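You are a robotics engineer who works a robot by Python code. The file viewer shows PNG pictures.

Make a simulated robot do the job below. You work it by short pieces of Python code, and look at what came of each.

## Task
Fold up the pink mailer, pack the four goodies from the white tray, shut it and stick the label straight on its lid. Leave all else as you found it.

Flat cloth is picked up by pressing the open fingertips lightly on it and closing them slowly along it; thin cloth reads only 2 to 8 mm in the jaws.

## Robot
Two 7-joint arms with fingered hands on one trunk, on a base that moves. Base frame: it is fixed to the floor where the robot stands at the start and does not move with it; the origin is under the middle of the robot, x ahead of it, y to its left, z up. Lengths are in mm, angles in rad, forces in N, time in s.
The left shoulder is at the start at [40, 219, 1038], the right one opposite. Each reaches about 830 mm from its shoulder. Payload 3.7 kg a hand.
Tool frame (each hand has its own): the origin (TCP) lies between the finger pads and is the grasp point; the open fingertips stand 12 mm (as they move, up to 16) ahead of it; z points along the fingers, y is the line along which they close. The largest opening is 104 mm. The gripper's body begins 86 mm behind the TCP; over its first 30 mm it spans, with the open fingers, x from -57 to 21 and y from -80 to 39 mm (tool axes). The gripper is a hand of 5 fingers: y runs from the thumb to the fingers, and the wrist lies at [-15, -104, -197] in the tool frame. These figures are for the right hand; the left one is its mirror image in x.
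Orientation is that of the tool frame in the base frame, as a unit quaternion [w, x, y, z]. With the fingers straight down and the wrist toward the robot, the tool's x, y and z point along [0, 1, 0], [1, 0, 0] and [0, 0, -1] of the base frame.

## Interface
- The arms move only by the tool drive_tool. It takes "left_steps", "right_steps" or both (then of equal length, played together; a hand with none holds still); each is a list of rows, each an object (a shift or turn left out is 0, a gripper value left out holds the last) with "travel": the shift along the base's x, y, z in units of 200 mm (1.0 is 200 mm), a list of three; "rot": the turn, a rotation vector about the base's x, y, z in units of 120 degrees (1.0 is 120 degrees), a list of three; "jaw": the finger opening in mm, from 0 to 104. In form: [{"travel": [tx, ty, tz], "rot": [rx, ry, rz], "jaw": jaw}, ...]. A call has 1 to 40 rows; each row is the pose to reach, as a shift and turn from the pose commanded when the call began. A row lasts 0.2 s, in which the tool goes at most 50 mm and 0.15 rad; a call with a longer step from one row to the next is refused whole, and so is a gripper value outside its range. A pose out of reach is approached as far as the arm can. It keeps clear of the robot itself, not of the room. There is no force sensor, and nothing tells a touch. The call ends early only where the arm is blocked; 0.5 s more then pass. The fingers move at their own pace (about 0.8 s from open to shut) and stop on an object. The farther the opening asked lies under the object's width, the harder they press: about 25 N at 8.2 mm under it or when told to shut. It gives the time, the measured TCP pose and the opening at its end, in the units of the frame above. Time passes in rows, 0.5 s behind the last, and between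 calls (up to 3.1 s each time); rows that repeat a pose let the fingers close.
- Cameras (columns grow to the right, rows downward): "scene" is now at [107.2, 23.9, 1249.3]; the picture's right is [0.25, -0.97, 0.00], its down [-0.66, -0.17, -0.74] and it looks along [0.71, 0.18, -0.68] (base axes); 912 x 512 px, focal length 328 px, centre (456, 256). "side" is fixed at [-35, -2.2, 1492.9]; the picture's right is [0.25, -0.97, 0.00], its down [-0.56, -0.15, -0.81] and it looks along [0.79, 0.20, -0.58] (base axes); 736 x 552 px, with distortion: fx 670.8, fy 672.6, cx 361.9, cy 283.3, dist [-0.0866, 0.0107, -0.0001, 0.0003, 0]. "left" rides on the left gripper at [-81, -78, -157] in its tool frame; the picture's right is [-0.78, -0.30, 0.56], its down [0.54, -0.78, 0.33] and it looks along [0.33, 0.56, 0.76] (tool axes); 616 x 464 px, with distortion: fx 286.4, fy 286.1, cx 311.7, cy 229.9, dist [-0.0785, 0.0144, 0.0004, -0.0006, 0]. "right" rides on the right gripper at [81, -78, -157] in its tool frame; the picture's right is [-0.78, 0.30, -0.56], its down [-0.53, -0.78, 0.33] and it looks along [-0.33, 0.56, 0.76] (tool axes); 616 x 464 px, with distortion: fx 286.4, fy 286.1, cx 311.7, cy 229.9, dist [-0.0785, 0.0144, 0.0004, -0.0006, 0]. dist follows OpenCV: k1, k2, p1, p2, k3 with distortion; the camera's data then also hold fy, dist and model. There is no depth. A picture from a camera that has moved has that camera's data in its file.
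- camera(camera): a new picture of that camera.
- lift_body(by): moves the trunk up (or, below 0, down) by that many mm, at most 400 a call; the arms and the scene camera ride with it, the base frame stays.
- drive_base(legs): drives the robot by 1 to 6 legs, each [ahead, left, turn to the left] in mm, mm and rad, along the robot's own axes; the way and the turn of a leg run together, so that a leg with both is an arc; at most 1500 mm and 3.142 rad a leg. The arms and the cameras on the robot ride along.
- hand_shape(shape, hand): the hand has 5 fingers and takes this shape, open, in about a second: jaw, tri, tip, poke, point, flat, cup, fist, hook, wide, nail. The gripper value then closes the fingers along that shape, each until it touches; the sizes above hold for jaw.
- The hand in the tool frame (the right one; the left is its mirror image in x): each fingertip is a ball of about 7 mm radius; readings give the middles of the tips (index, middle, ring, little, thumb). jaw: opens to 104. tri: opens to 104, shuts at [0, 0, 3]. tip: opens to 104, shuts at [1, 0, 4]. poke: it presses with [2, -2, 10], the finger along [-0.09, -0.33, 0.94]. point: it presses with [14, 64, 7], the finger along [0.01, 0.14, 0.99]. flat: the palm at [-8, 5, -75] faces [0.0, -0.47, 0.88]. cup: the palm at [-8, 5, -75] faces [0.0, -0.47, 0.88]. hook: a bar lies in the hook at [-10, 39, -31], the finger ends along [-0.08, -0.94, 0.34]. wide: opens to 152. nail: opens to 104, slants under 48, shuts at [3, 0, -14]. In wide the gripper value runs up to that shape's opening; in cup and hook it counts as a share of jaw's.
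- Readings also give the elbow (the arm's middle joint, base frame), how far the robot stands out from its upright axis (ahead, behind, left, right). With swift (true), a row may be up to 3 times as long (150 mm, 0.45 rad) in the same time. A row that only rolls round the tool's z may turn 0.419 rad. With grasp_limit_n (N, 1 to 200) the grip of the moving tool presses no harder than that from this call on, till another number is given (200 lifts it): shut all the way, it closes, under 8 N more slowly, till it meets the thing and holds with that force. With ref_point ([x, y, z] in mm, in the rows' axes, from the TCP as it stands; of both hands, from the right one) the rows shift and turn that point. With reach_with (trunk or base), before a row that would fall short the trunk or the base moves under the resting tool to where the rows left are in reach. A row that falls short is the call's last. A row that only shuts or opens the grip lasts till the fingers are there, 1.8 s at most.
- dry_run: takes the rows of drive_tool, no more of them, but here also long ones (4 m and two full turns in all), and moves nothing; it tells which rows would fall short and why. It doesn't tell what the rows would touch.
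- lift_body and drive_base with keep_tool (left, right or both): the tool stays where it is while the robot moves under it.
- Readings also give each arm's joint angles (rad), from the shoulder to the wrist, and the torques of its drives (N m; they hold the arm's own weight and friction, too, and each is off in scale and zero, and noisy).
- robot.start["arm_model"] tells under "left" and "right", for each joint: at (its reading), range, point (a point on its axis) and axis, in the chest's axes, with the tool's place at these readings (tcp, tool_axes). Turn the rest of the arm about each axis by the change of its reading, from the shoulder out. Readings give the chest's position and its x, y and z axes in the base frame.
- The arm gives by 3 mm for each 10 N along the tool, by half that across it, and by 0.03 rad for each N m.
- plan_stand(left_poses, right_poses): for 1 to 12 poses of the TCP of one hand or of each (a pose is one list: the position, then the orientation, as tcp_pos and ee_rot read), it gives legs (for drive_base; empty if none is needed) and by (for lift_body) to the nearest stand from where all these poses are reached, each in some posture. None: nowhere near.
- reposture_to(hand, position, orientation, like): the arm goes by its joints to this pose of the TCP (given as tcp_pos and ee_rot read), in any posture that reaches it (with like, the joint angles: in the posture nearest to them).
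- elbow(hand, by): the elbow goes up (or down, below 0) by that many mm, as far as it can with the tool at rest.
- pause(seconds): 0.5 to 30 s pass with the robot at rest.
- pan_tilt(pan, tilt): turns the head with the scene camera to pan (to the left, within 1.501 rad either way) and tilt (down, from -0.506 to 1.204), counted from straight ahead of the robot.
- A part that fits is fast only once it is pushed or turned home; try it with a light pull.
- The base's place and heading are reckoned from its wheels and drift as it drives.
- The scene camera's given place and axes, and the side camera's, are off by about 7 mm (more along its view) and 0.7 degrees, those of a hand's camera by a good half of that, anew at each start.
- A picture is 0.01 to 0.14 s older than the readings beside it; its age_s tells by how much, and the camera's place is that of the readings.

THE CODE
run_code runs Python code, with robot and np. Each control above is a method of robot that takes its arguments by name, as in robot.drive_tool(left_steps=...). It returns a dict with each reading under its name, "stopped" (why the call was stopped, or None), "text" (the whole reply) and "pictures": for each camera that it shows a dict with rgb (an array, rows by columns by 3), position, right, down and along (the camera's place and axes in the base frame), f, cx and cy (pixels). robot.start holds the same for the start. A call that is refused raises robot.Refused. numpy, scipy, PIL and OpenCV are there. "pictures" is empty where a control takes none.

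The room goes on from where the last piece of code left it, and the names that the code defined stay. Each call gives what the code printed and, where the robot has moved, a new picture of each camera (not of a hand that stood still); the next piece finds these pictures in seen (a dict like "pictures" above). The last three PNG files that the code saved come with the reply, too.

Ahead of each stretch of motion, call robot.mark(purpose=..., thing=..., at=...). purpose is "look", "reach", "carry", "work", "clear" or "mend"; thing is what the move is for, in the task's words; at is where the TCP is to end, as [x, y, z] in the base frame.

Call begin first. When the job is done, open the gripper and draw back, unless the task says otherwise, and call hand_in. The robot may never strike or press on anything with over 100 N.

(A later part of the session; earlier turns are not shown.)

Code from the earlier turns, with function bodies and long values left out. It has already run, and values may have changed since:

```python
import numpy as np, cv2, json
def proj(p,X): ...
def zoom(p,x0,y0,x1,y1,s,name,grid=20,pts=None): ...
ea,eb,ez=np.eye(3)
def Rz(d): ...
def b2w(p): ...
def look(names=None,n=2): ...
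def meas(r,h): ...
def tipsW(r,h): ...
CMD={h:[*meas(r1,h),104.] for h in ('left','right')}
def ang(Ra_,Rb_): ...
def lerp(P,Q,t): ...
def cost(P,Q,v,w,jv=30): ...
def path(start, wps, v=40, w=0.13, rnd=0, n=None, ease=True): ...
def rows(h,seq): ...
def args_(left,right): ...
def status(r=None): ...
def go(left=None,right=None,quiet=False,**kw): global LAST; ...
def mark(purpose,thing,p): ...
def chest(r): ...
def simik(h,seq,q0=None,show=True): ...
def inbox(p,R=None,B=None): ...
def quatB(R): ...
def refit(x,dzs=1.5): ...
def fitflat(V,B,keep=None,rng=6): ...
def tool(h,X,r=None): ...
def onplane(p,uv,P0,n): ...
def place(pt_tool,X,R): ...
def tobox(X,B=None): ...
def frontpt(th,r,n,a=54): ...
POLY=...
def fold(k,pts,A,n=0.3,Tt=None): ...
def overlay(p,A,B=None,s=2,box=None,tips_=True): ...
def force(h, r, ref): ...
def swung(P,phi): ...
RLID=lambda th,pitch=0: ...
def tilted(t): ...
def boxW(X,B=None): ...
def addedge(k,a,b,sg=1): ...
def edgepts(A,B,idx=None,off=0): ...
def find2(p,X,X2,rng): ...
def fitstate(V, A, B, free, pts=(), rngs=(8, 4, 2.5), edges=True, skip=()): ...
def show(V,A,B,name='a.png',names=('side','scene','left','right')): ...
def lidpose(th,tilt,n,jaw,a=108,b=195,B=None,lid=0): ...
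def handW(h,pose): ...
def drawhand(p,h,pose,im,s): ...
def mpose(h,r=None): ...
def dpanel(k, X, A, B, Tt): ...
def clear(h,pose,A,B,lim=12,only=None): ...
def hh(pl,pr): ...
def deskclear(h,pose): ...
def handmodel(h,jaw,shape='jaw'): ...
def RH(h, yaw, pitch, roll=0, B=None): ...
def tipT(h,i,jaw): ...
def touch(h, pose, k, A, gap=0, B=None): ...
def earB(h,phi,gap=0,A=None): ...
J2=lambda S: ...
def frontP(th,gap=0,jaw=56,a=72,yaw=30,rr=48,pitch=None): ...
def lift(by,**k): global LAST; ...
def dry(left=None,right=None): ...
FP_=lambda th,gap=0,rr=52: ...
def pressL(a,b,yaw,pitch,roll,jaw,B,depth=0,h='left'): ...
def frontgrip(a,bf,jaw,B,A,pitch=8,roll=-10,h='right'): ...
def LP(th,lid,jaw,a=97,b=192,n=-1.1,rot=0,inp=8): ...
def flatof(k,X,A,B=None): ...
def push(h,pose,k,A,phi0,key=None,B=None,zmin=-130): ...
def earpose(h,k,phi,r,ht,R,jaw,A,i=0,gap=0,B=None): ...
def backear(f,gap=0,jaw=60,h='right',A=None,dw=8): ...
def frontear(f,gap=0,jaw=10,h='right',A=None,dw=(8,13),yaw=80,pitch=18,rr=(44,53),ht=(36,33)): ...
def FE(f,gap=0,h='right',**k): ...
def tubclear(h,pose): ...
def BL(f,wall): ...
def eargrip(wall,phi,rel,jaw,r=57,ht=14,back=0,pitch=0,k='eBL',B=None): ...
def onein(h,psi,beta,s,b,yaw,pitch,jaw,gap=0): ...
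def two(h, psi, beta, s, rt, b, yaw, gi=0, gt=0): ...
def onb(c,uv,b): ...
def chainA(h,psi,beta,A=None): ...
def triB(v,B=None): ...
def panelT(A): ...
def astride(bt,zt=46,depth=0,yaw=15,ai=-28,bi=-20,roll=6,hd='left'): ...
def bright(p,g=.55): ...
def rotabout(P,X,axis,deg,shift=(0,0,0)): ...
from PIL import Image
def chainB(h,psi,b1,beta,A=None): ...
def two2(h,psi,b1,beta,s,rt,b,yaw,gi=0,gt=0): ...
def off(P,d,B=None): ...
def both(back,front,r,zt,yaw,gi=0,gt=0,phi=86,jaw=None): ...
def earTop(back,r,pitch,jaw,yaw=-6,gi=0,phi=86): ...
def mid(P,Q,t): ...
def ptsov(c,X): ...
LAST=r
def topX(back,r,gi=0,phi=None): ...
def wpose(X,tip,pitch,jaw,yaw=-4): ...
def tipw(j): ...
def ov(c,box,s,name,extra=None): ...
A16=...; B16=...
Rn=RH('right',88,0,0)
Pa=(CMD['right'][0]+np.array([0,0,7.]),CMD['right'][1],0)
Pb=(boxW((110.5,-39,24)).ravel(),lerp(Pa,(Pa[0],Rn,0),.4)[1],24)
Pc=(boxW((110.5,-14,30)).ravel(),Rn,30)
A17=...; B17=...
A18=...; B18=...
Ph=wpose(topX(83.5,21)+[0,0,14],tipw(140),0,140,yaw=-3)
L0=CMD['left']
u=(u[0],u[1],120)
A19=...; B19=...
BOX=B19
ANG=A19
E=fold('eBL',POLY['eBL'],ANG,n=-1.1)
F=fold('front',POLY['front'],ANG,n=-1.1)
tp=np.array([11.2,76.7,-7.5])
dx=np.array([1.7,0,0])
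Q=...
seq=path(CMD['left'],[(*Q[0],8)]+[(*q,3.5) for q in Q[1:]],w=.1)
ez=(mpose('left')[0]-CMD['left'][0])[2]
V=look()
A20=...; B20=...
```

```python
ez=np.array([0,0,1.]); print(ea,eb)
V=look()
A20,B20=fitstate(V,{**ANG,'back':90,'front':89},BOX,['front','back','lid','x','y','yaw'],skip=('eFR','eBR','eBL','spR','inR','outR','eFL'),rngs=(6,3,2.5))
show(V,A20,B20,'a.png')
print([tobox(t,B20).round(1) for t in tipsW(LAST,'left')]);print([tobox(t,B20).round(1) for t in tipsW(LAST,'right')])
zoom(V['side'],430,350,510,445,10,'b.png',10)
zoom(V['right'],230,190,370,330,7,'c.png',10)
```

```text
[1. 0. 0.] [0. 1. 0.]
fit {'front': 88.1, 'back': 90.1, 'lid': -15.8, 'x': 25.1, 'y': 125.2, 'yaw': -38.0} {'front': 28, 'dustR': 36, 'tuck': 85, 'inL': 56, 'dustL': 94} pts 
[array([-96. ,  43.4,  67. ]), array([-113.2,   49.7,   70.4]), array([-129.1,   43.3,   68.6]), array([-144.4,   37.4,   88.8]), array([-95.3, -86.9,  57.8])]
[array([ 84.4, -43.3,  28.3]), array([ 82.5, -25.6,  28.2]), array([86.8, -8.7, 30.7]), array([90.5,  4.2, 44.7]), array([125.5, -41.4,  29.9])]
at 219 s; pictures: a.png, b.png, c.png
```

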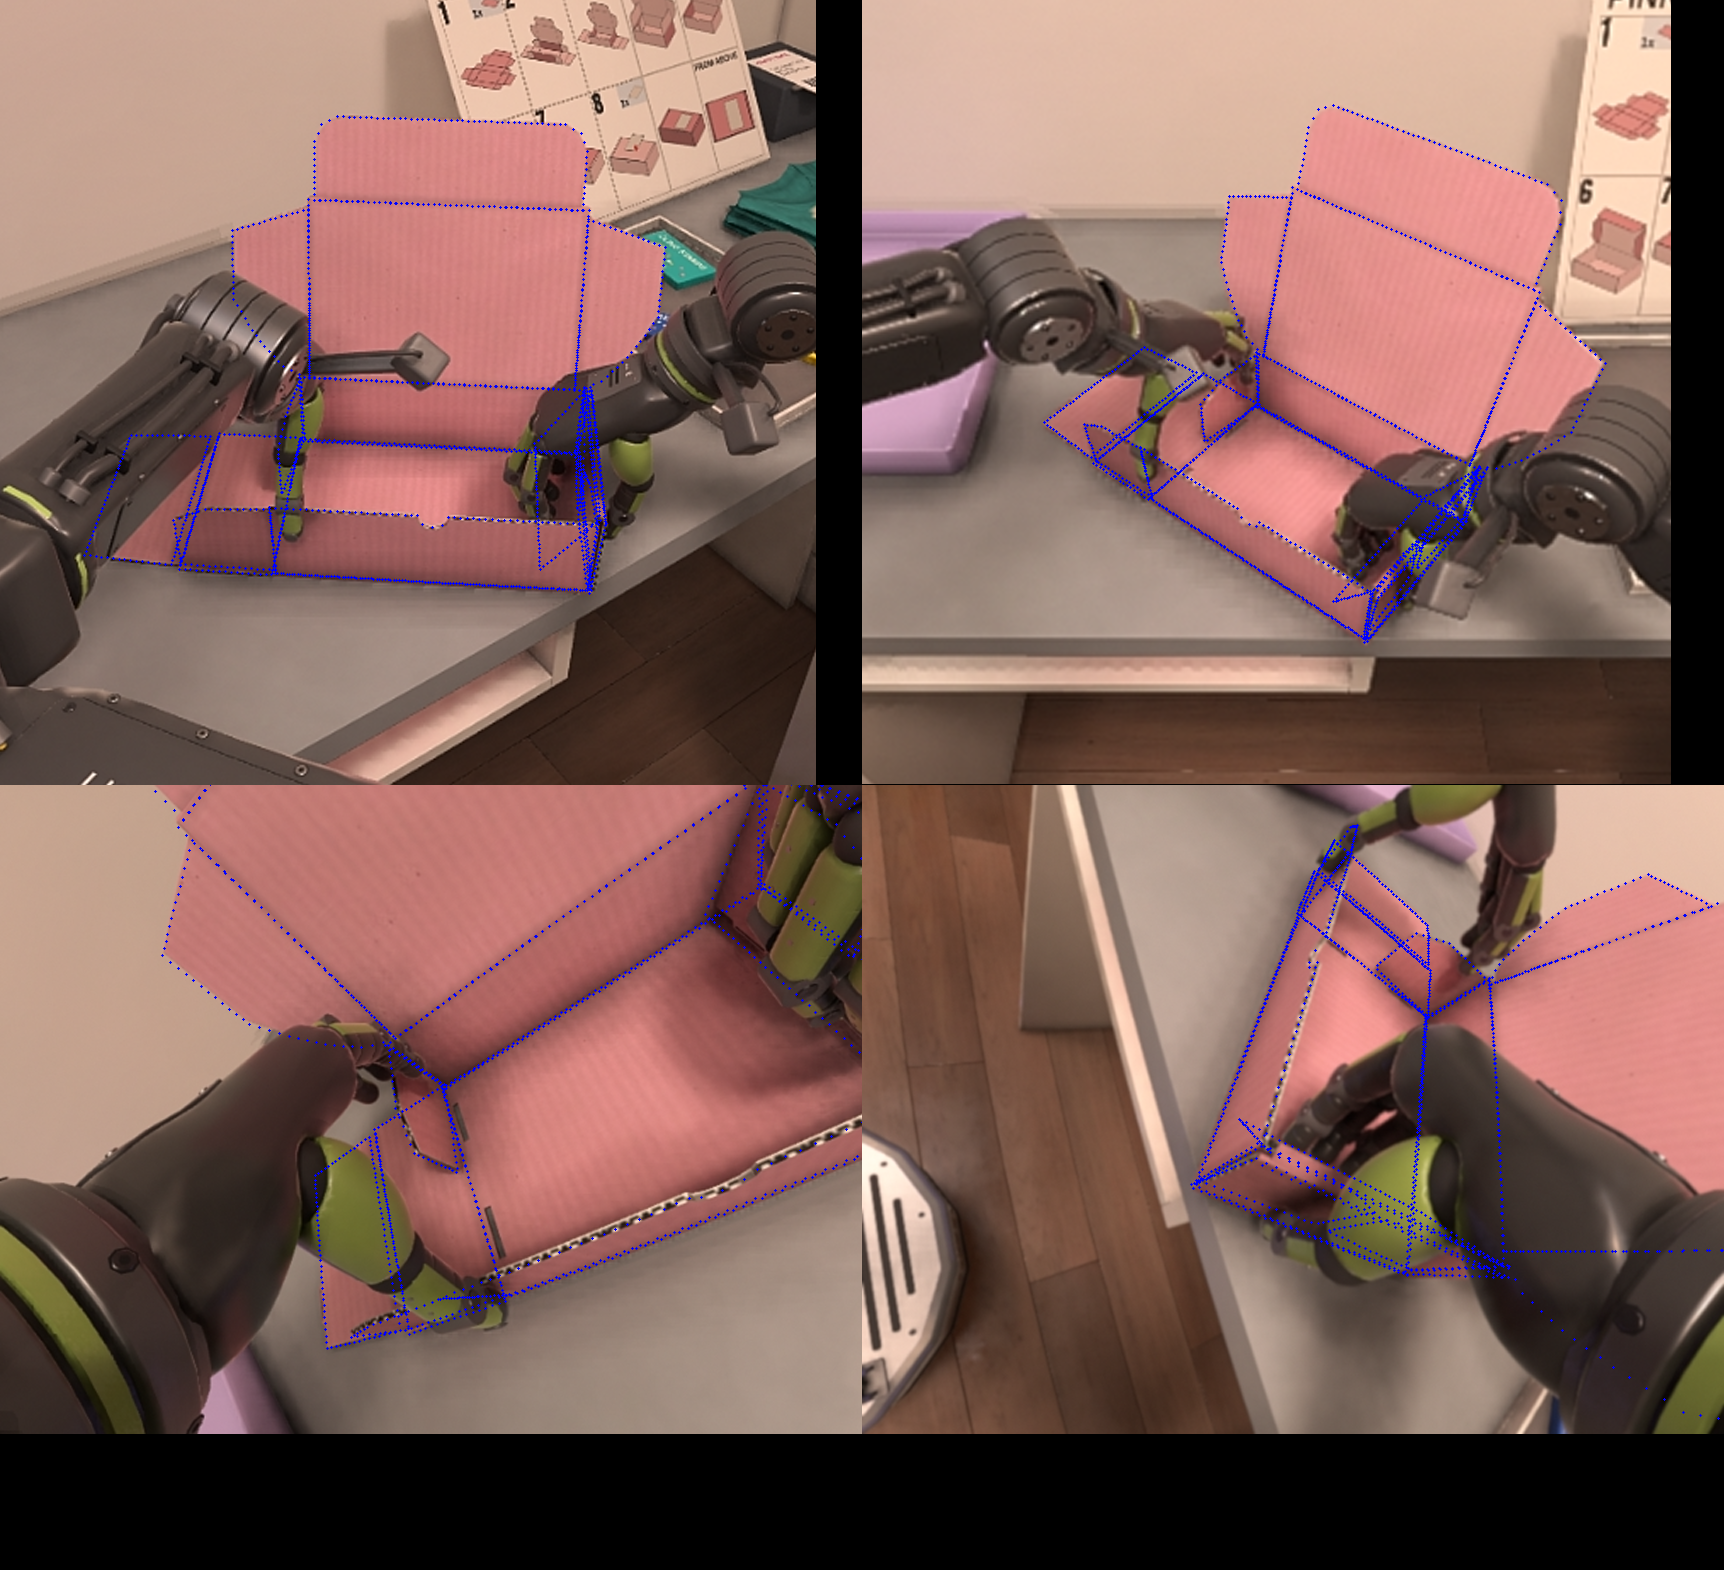

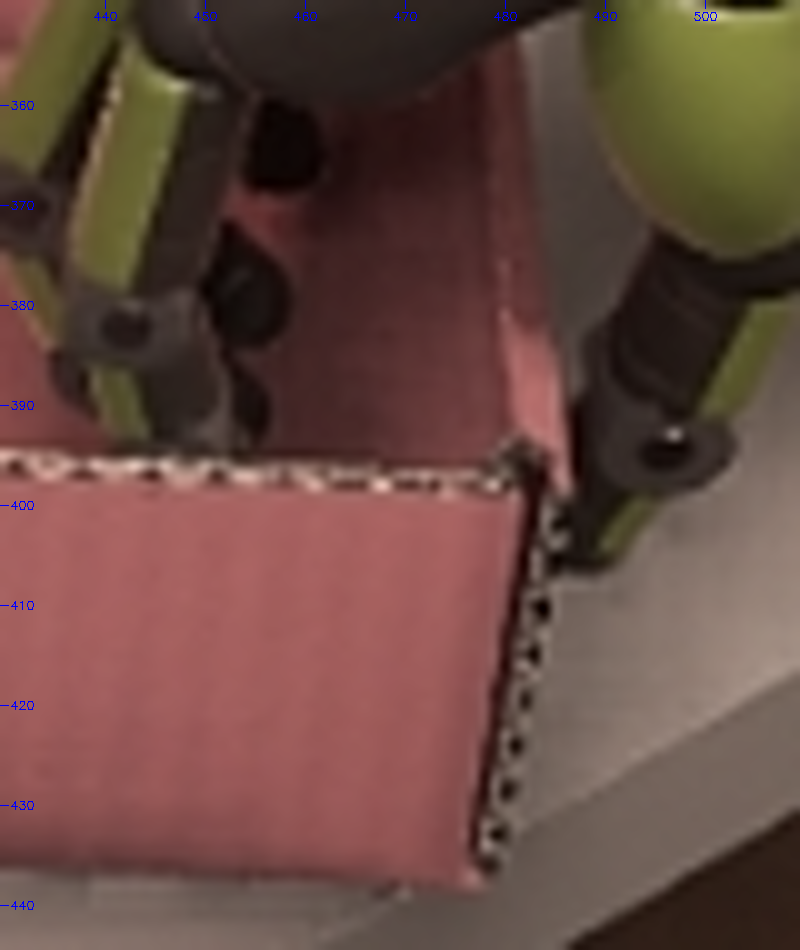

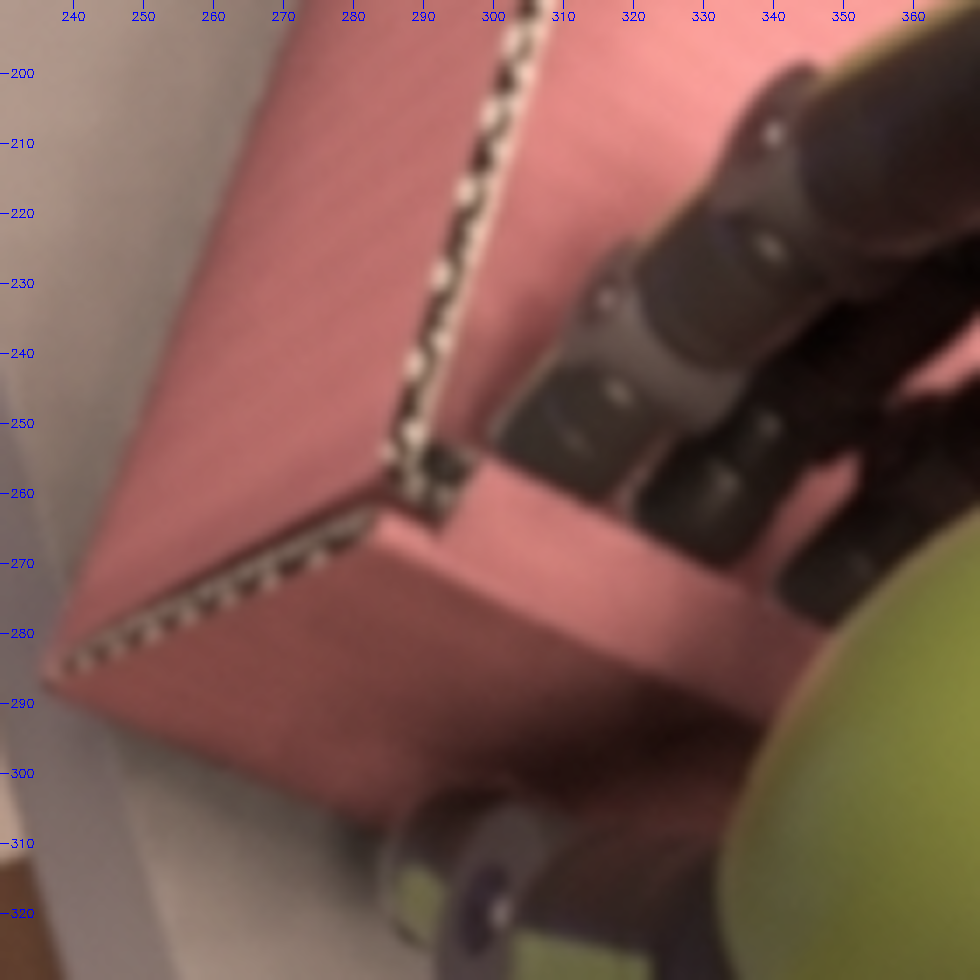

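```python
BOX=B20; ANG=A20
C0=CMD['right']; print(tobox(C0[0]).round(1),tobox(mpose('right')[0]).round(1))
Rf=RH('right',90,4,0)
P1=(boxW((110.3,-39,25.5)).ravel(),Rf,0)
seq=[(*lerp(C0,P1,.35)[:2],22),(*lerp(C0,P1,.7)[:2],15),(P1[0],Rf,8),(P1[0],Rf,0),(P1[0],Rf,0)]
mark('work','right inner wall of the pink mailer',seq[-1][0])
r=go(right=seq)
V=look()
print([tobox(t).round(1) for t in tipsW(LAST,'right')])
zoom(V['side'],430,340,510,445,9,'b.png',10)
zoom(V['right'],230,180,370,320,7,'c.png',10)
zoom(V['left'],496,0,616,160,6,'a.png',10)
```

```text
[101.4 -41.1  30. ] [103.5 -39.2  32.3]
left p [-67.4 168.2  61.3] err [-0.2  0.9  5.4] rot err [ 1.  -0.6  0.2] gap 129.2 q [ 1.36  0.56 -1.56  1.54  1.07 -0.83  0.52]
   tips [[-5.5, 71.2, -4.9], [10.3, 73.9, -4.2], [27.1, 71.8, -7.4], [42.9, 68.3, -27.6], [-0.2, -71.5, -6.3]] tq [11.07, 0.48, 3.07, 0.84, 0.21, -0.6, 0.02]
right p [91.3 27.3 28.1] err [3.3 0.8 2.6] rot err [ 0.3  0.3 -0.1] gap 13.7 q [ 0.61  0.72 -0.8   2.02  0.94 -1.13  0.03]
   tips [[3.9, 11.2, 2.7], [-10.9, 12.2, 1.6], [-26.9, 13.7, -1.5], [-42.2, 12.1, -12.2], [1.2, -7.5, 0.0]] tq [13.04, 3.81, 2.72, 2.83, -0.06, 0.76, 0.04]
t 220.9 stopped None chest [213.4, -248.7, 1206.4]
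[array([101. , -40.3,  26.3]), array([100.2, -25.5,  27.4]), array([98.9, -9.5, 30.7]), array([101.4,   5.8,  41.2]), array([119.9, -37.6,  27.5])]
at 221 s; pictures: scene, right, side, b.png, c.png, a.png
```

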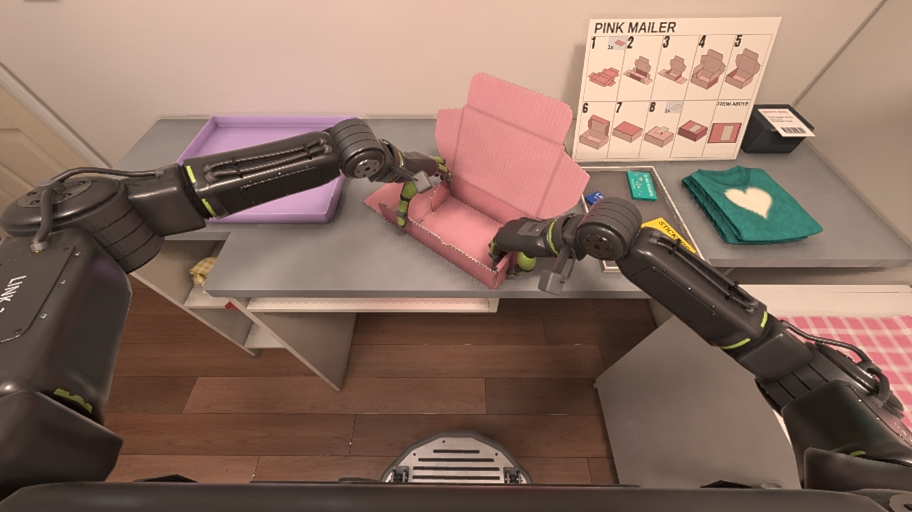

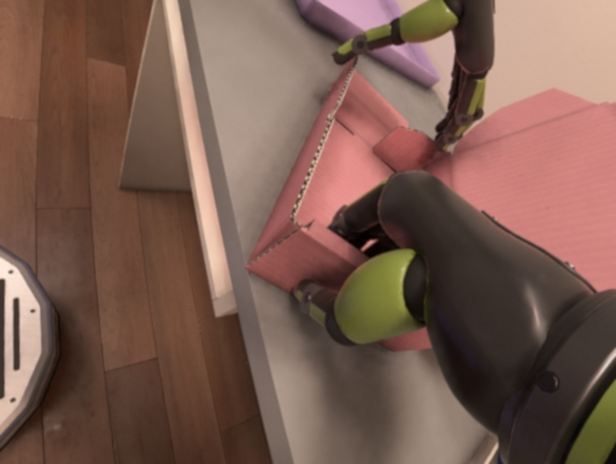

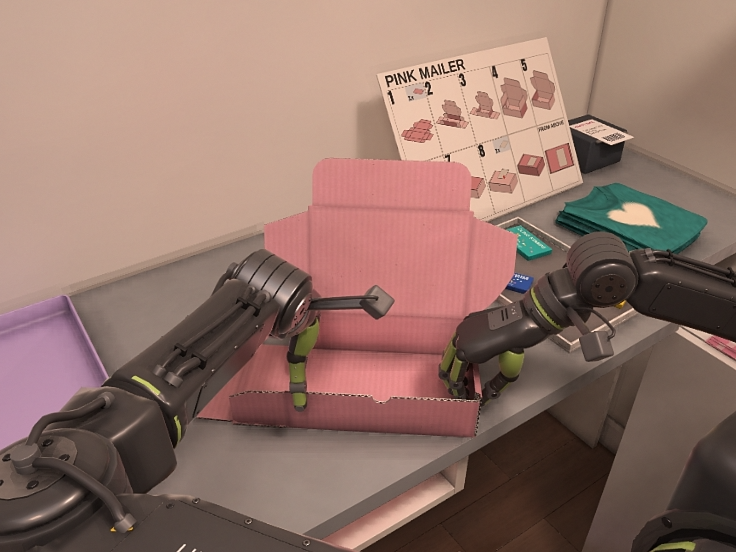

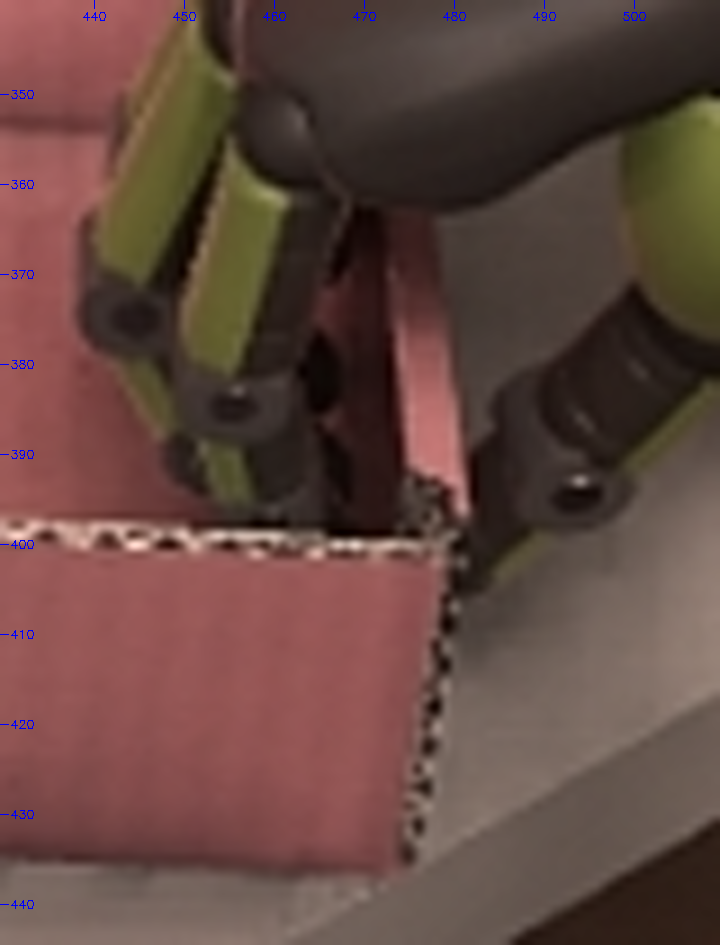

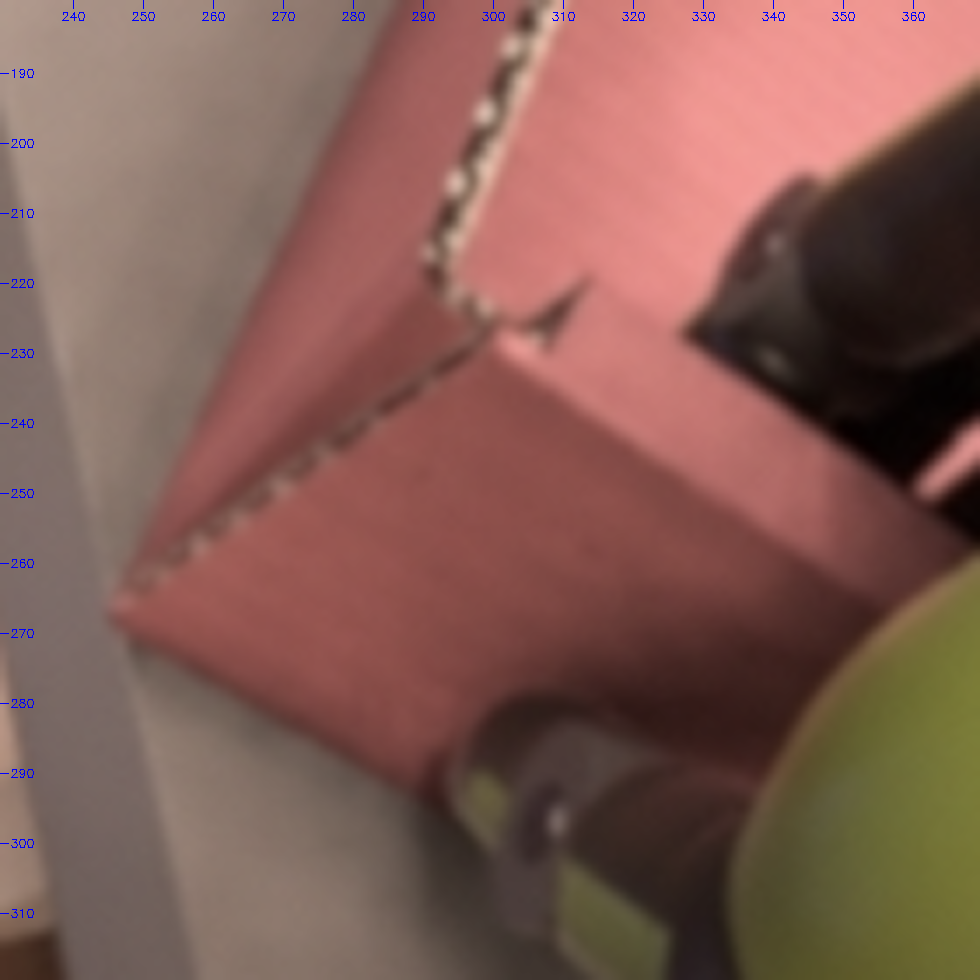

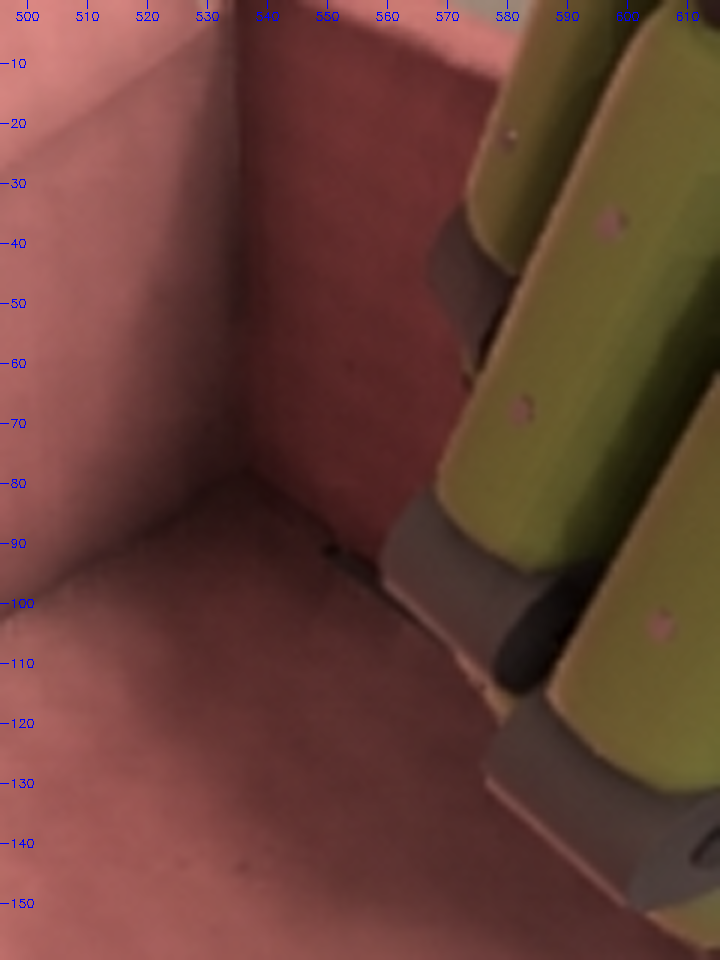

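```python
A21,B21=fitstate(V,{**ANG,'front':85},BOX,['front','back','lid','x','y','yaw'],skip=('eFR','eBR','eBL','spR','inR','outR','eFL'),rngs=(6,3,2.5))
BOX=B21; ANG=A21
def ovl(c,box,s,name,lines,gamma=.45):
    im=cv2.resize(V[c]['rgb'][box[1]:box[3],box[0]:box[2]],None,fx=s,fy=s,interpolation=cv2.INTER_CUBIC).astype(float)
    im=np.clip(255*(im/np.percentile(im,98))**gamma,0,255).astype(np.uint8).copy()
    for X,col in lines:
        P=proj(V[c],boxW(np.array(X,float))); 
        for u,v in ((P-box[:2]+.5)*s).astype(int): cv2.circle(im,(int(u),int(v)),3,col,1)
    Image.fromarray(im).save(name)
V2=look(['left'],n=8); V['left']=V2['left']
slot=[(107.8,54,0),(111.2,54,0),(107.8,24,0),(111.2,24,0)]
ovl('left',(515,55,595,135),12,'a.png',[(slot,(0,255,0)),([(a,74,0) for a in (90,95,100,105,110,115)],(0,0,255))])
ovl('left',(310,215,350,265),16,'b.png',[([(-a,b,z) for a,b,z in slot],(0,255,0))])
print([tobox(t).round(1) for t in tipsW(LAST,'left')])
```

```text
fit {'front': 82.4, 'back': 91.0, 'lid': -16.6, 'x': 23.4, 'y': 129.0, 'yaw': -37.7} {'front': 19, 'dustR': 41, 'tuck': 86, 'inL': 57, 'dustL': 94} pts 
[array([-94. ,  46.5,  70.1]), array([-109.9,   48.4,   69.6]), array([-126.6,   45.2,   72.7]), array([-142.1,   39.8,   92.7]), array([-91.9, -96.2,  63.6])]
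at 221 s; pictures: a.png, b.png
```

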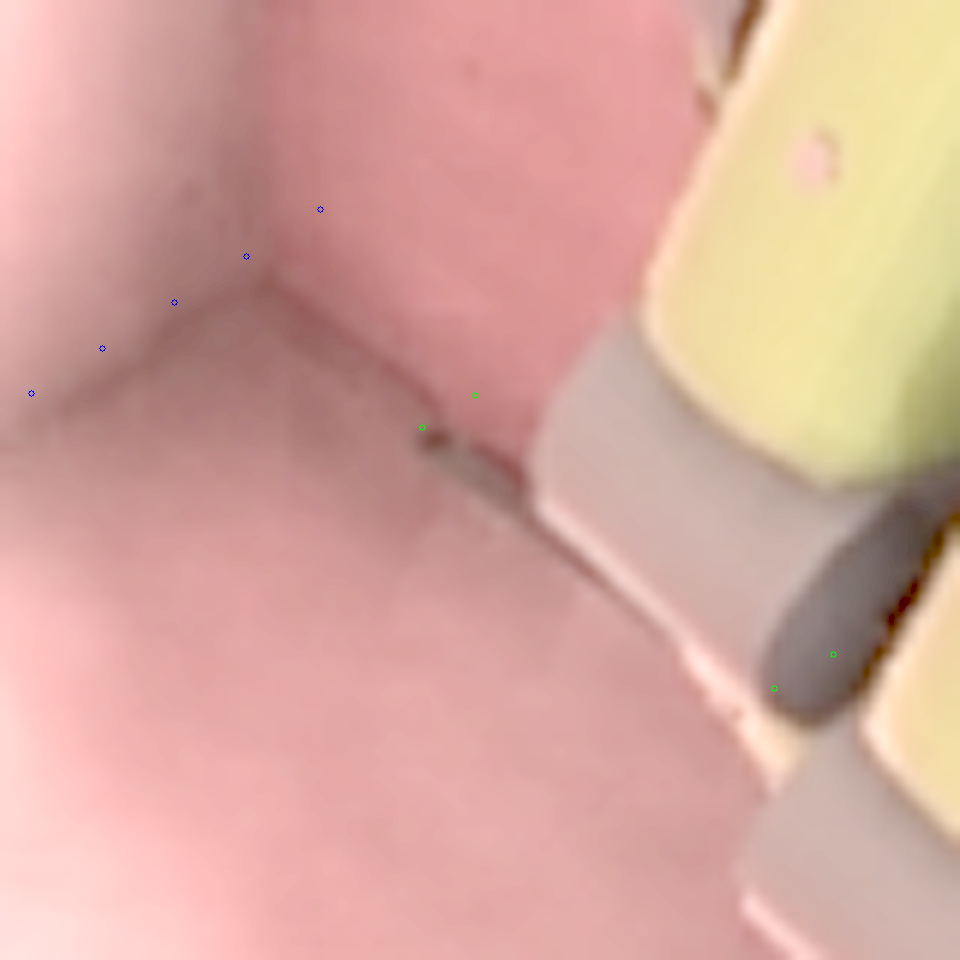

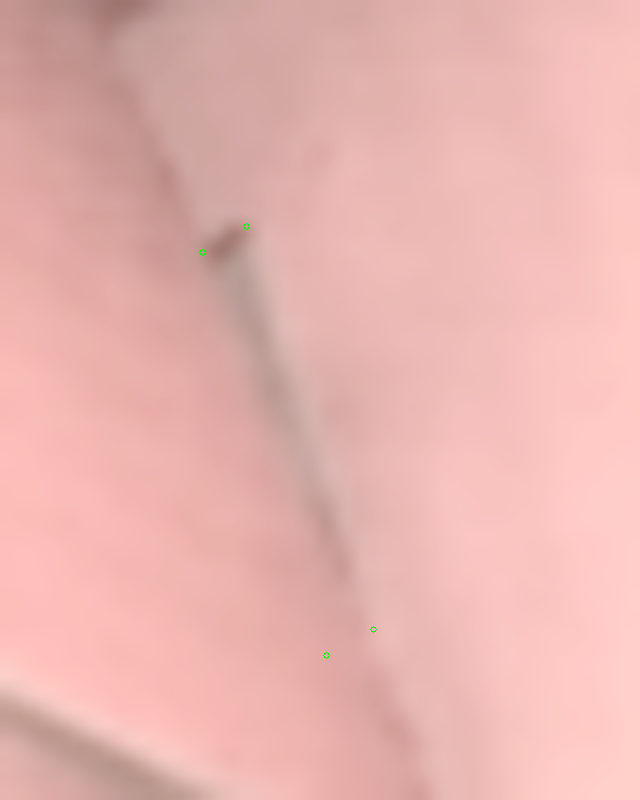

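```python
PL=CMD['left']; PR=CMD['right']
mark('work','front wall of the pink mailer',PL[0])
go(left=[(PL[0],PL[1],j) for j in (129.5,129.5,125.5,122)],right=[off((PR[0],PR[1],20),(-1.5,0,0))]+[off((PR[0],PR[1],20),(-3,0,1))]*3)
V=look()
A22,B22=fitstate(V,{**ANG,'front':88},BOX,['front','back','lid','x','y','yaw'],skip=('eFR','eBR','eBL','spR','inR','outR','eFL'),rngs=(6,3,2.5))
print([tobox(t,B22).round(1) for t in tipsW(LAST,'left')]);print([tobox(t,B22).round(1) for t in tipsW(LAST,'right')])
zoom(V['right'],230,180,370,320,7,'c.png',10)
zoom(V['left'],230,150,390,310,6,'a.png',10)
```

```text
left p [-67.5 166.7  63. ] err [-0.3 -0.5  7.1] rot err [ 1.2 -0.6  0. ] gap 109.7 q [ 1.36  0.56 -1.56  1.54  1.07 -0.83  0.52]
   tips [[-6.0, 52.6, 2.7], [11.0, 70.0, -1.7], [26.5, 60.3, 0.0], [43.5, 58.2, -20.3], [0.3, -52.3, 2.0]] tq [10.27, 0.19, 2.9, -0.02, 0.14, -0.51, 0.08]
right p [88.7 30.  28.6] err [3.1 1.6 2.1] rot err [ 0.2  0.2 -0.1] gap 20.8 q [ 0.62  0.71 -0.8   2.01  0.94 -1.13  0.03]
   tips [[2.9, 14.7, 2.7], [-10.4, 16.2, 2.7], [-27.3, 14.9, -1.8], [-41.8, 16.4, -12.4], [0.2, -10.7, 1.4]] tq [12.89, 2.88, 2.69, 2.62, -0.22, 1.11, 0.03]
t 222.4 stopped None chest [212.0, -249.7, 1205.6]
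fit {'front': 89.3, 'back': 91.7, 'lid': -18.0, 'x': 24.3, 'y': 130.0, 'yaw': -38.3} {'front': 24, 'dustR': 44, 'tuck': 86, 'inL': 55, 'dustL': 95} pts 
[array([-91.9,  24.9,  63.4]), array([-109.8,   41. ,   68.8]), array([-124.8,   30.5,   66.6]), array([-141.5,   26.3,   86.8]), array([-92.1, -80. ,  57.9])]
[array([ 97.7, -41.6,  27. ]), array([ 96.2, -28.3,  27.1]), array([ 97.8, -11.4,  31.5]), array([97.1,  3.1, 42.2]), array([123.2, -38.8,  26.4])]
at 222 s; pictures: scene, right, left, side, c.png, a.png
```

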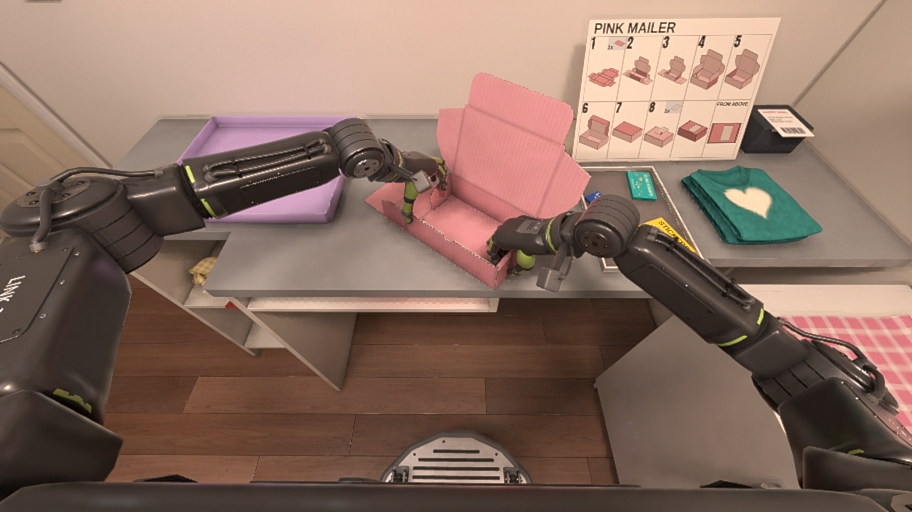

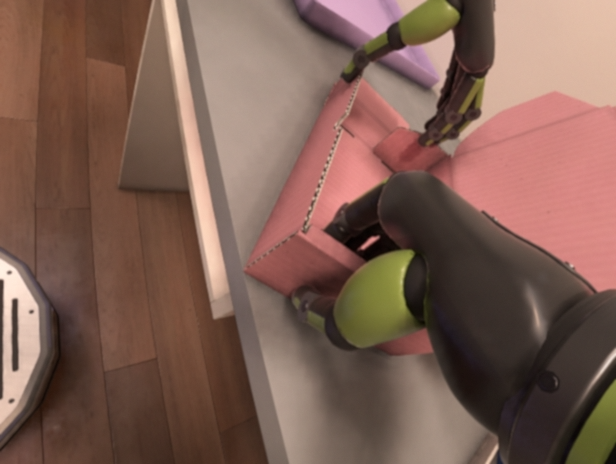

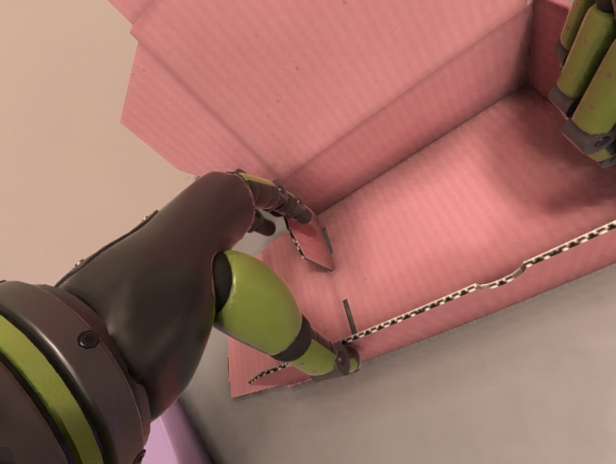

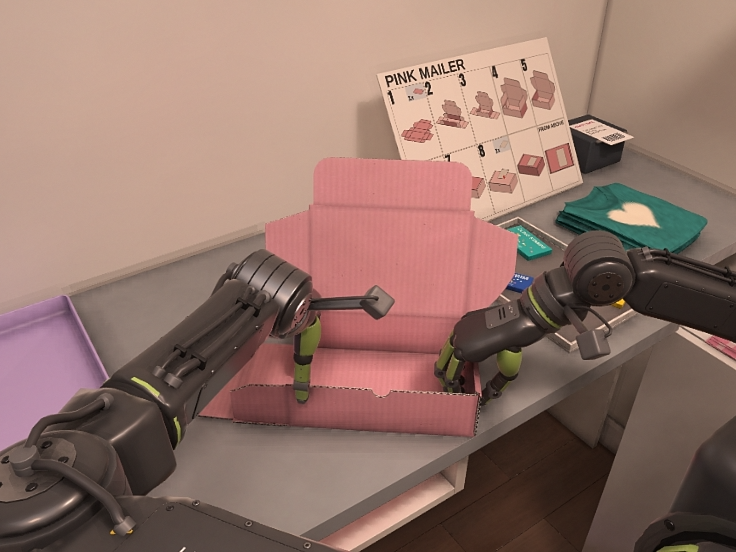

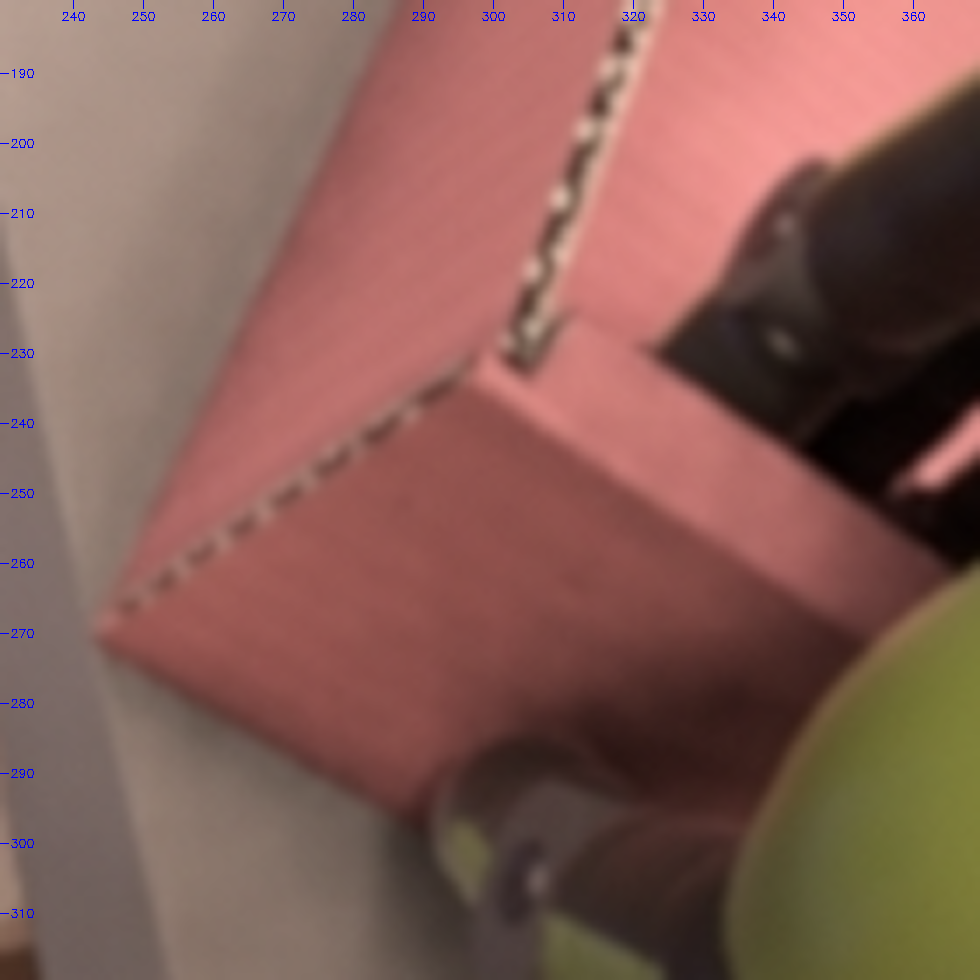

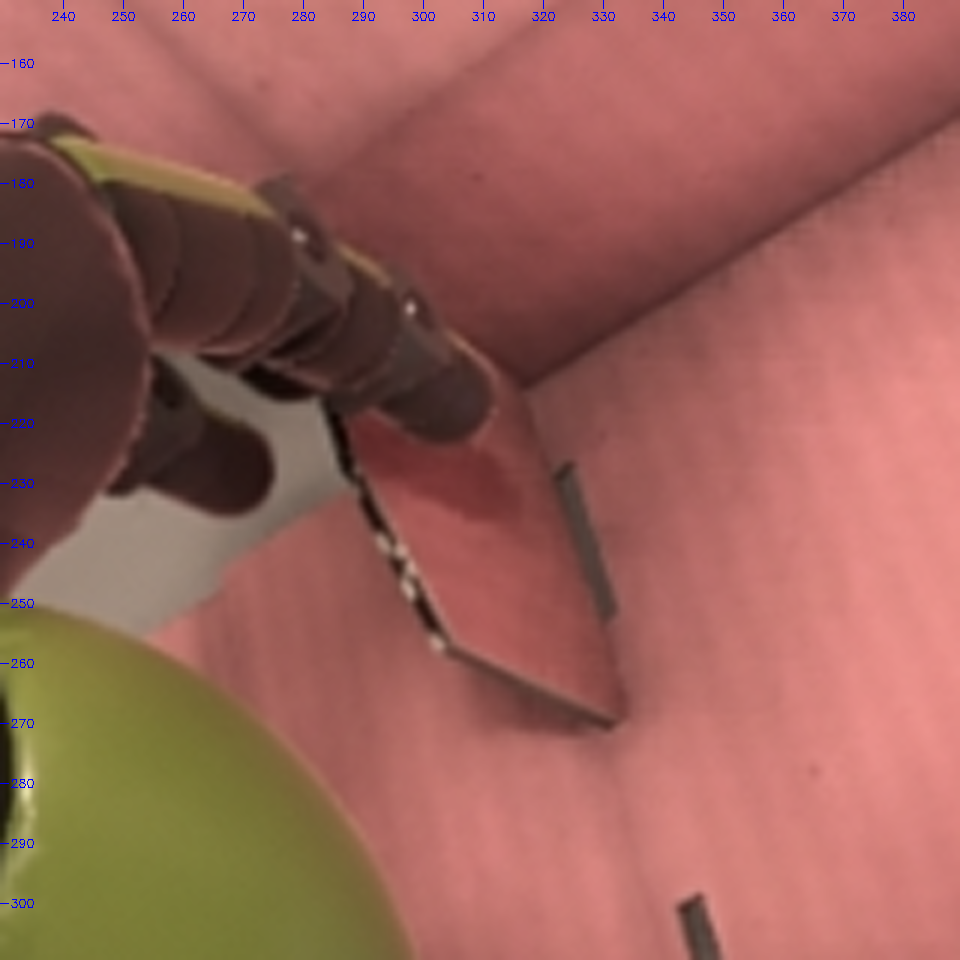

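```python
BOX=B22; ANG=A22
C0=CMD['right']; print(tobox(C0[0]).round(1),tobox(mpose('right')[0]).round(1))
P1=(boxW((110.5,tobox(C0[0])[1],25)).ravel(),RH('right',90,4,0),0)
bax=Rz(BOX[1])@np.array([0,1.,0]); Xth=boxW((116.7,-38,27)).ravel()
P3=off(rotabout(P1,Xth,bax,-10),(0,0,-6))
seq=[P1,P1]+path(P1,[P3],n=4,ease=False)
mark('work','right inner wall of the pink mailer',seq[-1][0])
r=go(right=seq)
V=look(); V['left']=look(['left'],n=6)['left']
print([tobox(t).round(1) for t in tipsW(LAST,'right')])
zoom(V['right'],230,180,370,320,7,'c.png',10)
ovl('left',(505,50,605,150),10,'a.png',[(slot,(0,255,0))])
zoom(V['side'],430,340,510,445,9,'b.png',10)
```

```text
[111.1 -41.8  26.5] [112.6 -38.6  28.6]
left p [-67.4 167.1  62.6] err [-0.2 -0.2  6.7] rot err [ 1.3 -0.7  0.1] gap 123.2 q [ 1.36  0.56 -1.56  1.54  1.07 -0.83  0.52]
   tips [[-6.1, 66.6, -2.5], [11.1, 70.6, -1.9], [28.1, 69.4, -5.4], [43.4, 65.2, -25.0], [0.2, -68.4, -3.9]] tq [10.57, -0.23, 2.61, 0.04, 0.31, -0.7, -0.05]
right p [87.3 29.6 25. ] err [1.8 1.1 7. ] rot err [0.1 0.4 0. ] gap 12.2 q [ 0.73  0.63 -0.87  1.93  0.94 -1.33  0.07]
   tips [[7.2, 9.8, 3.3], [-10.7, 10.8, 2.4], [-27.4, 11.1, -1.3], [-42.7, 11.9, -13.4], [0.7, -8.3, 0.6]] tq [10.84, 3.3, 1.32, 1.61, -0.36, 0.2, -0.03]
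t 224.1 stopped None chest [211.9, -249.8, 1205.6]
[array([102.3, -47. ,  20.8]), array([101.2, -29.1,  21.5]), array([100.5, -12.4,  25.1]), array([98.5,  2.9, 37.1]), array([120. , -40.5,  25.2])]
at 224 s; pictures: scene, right, left, side, c.png, a.png, b.png
```

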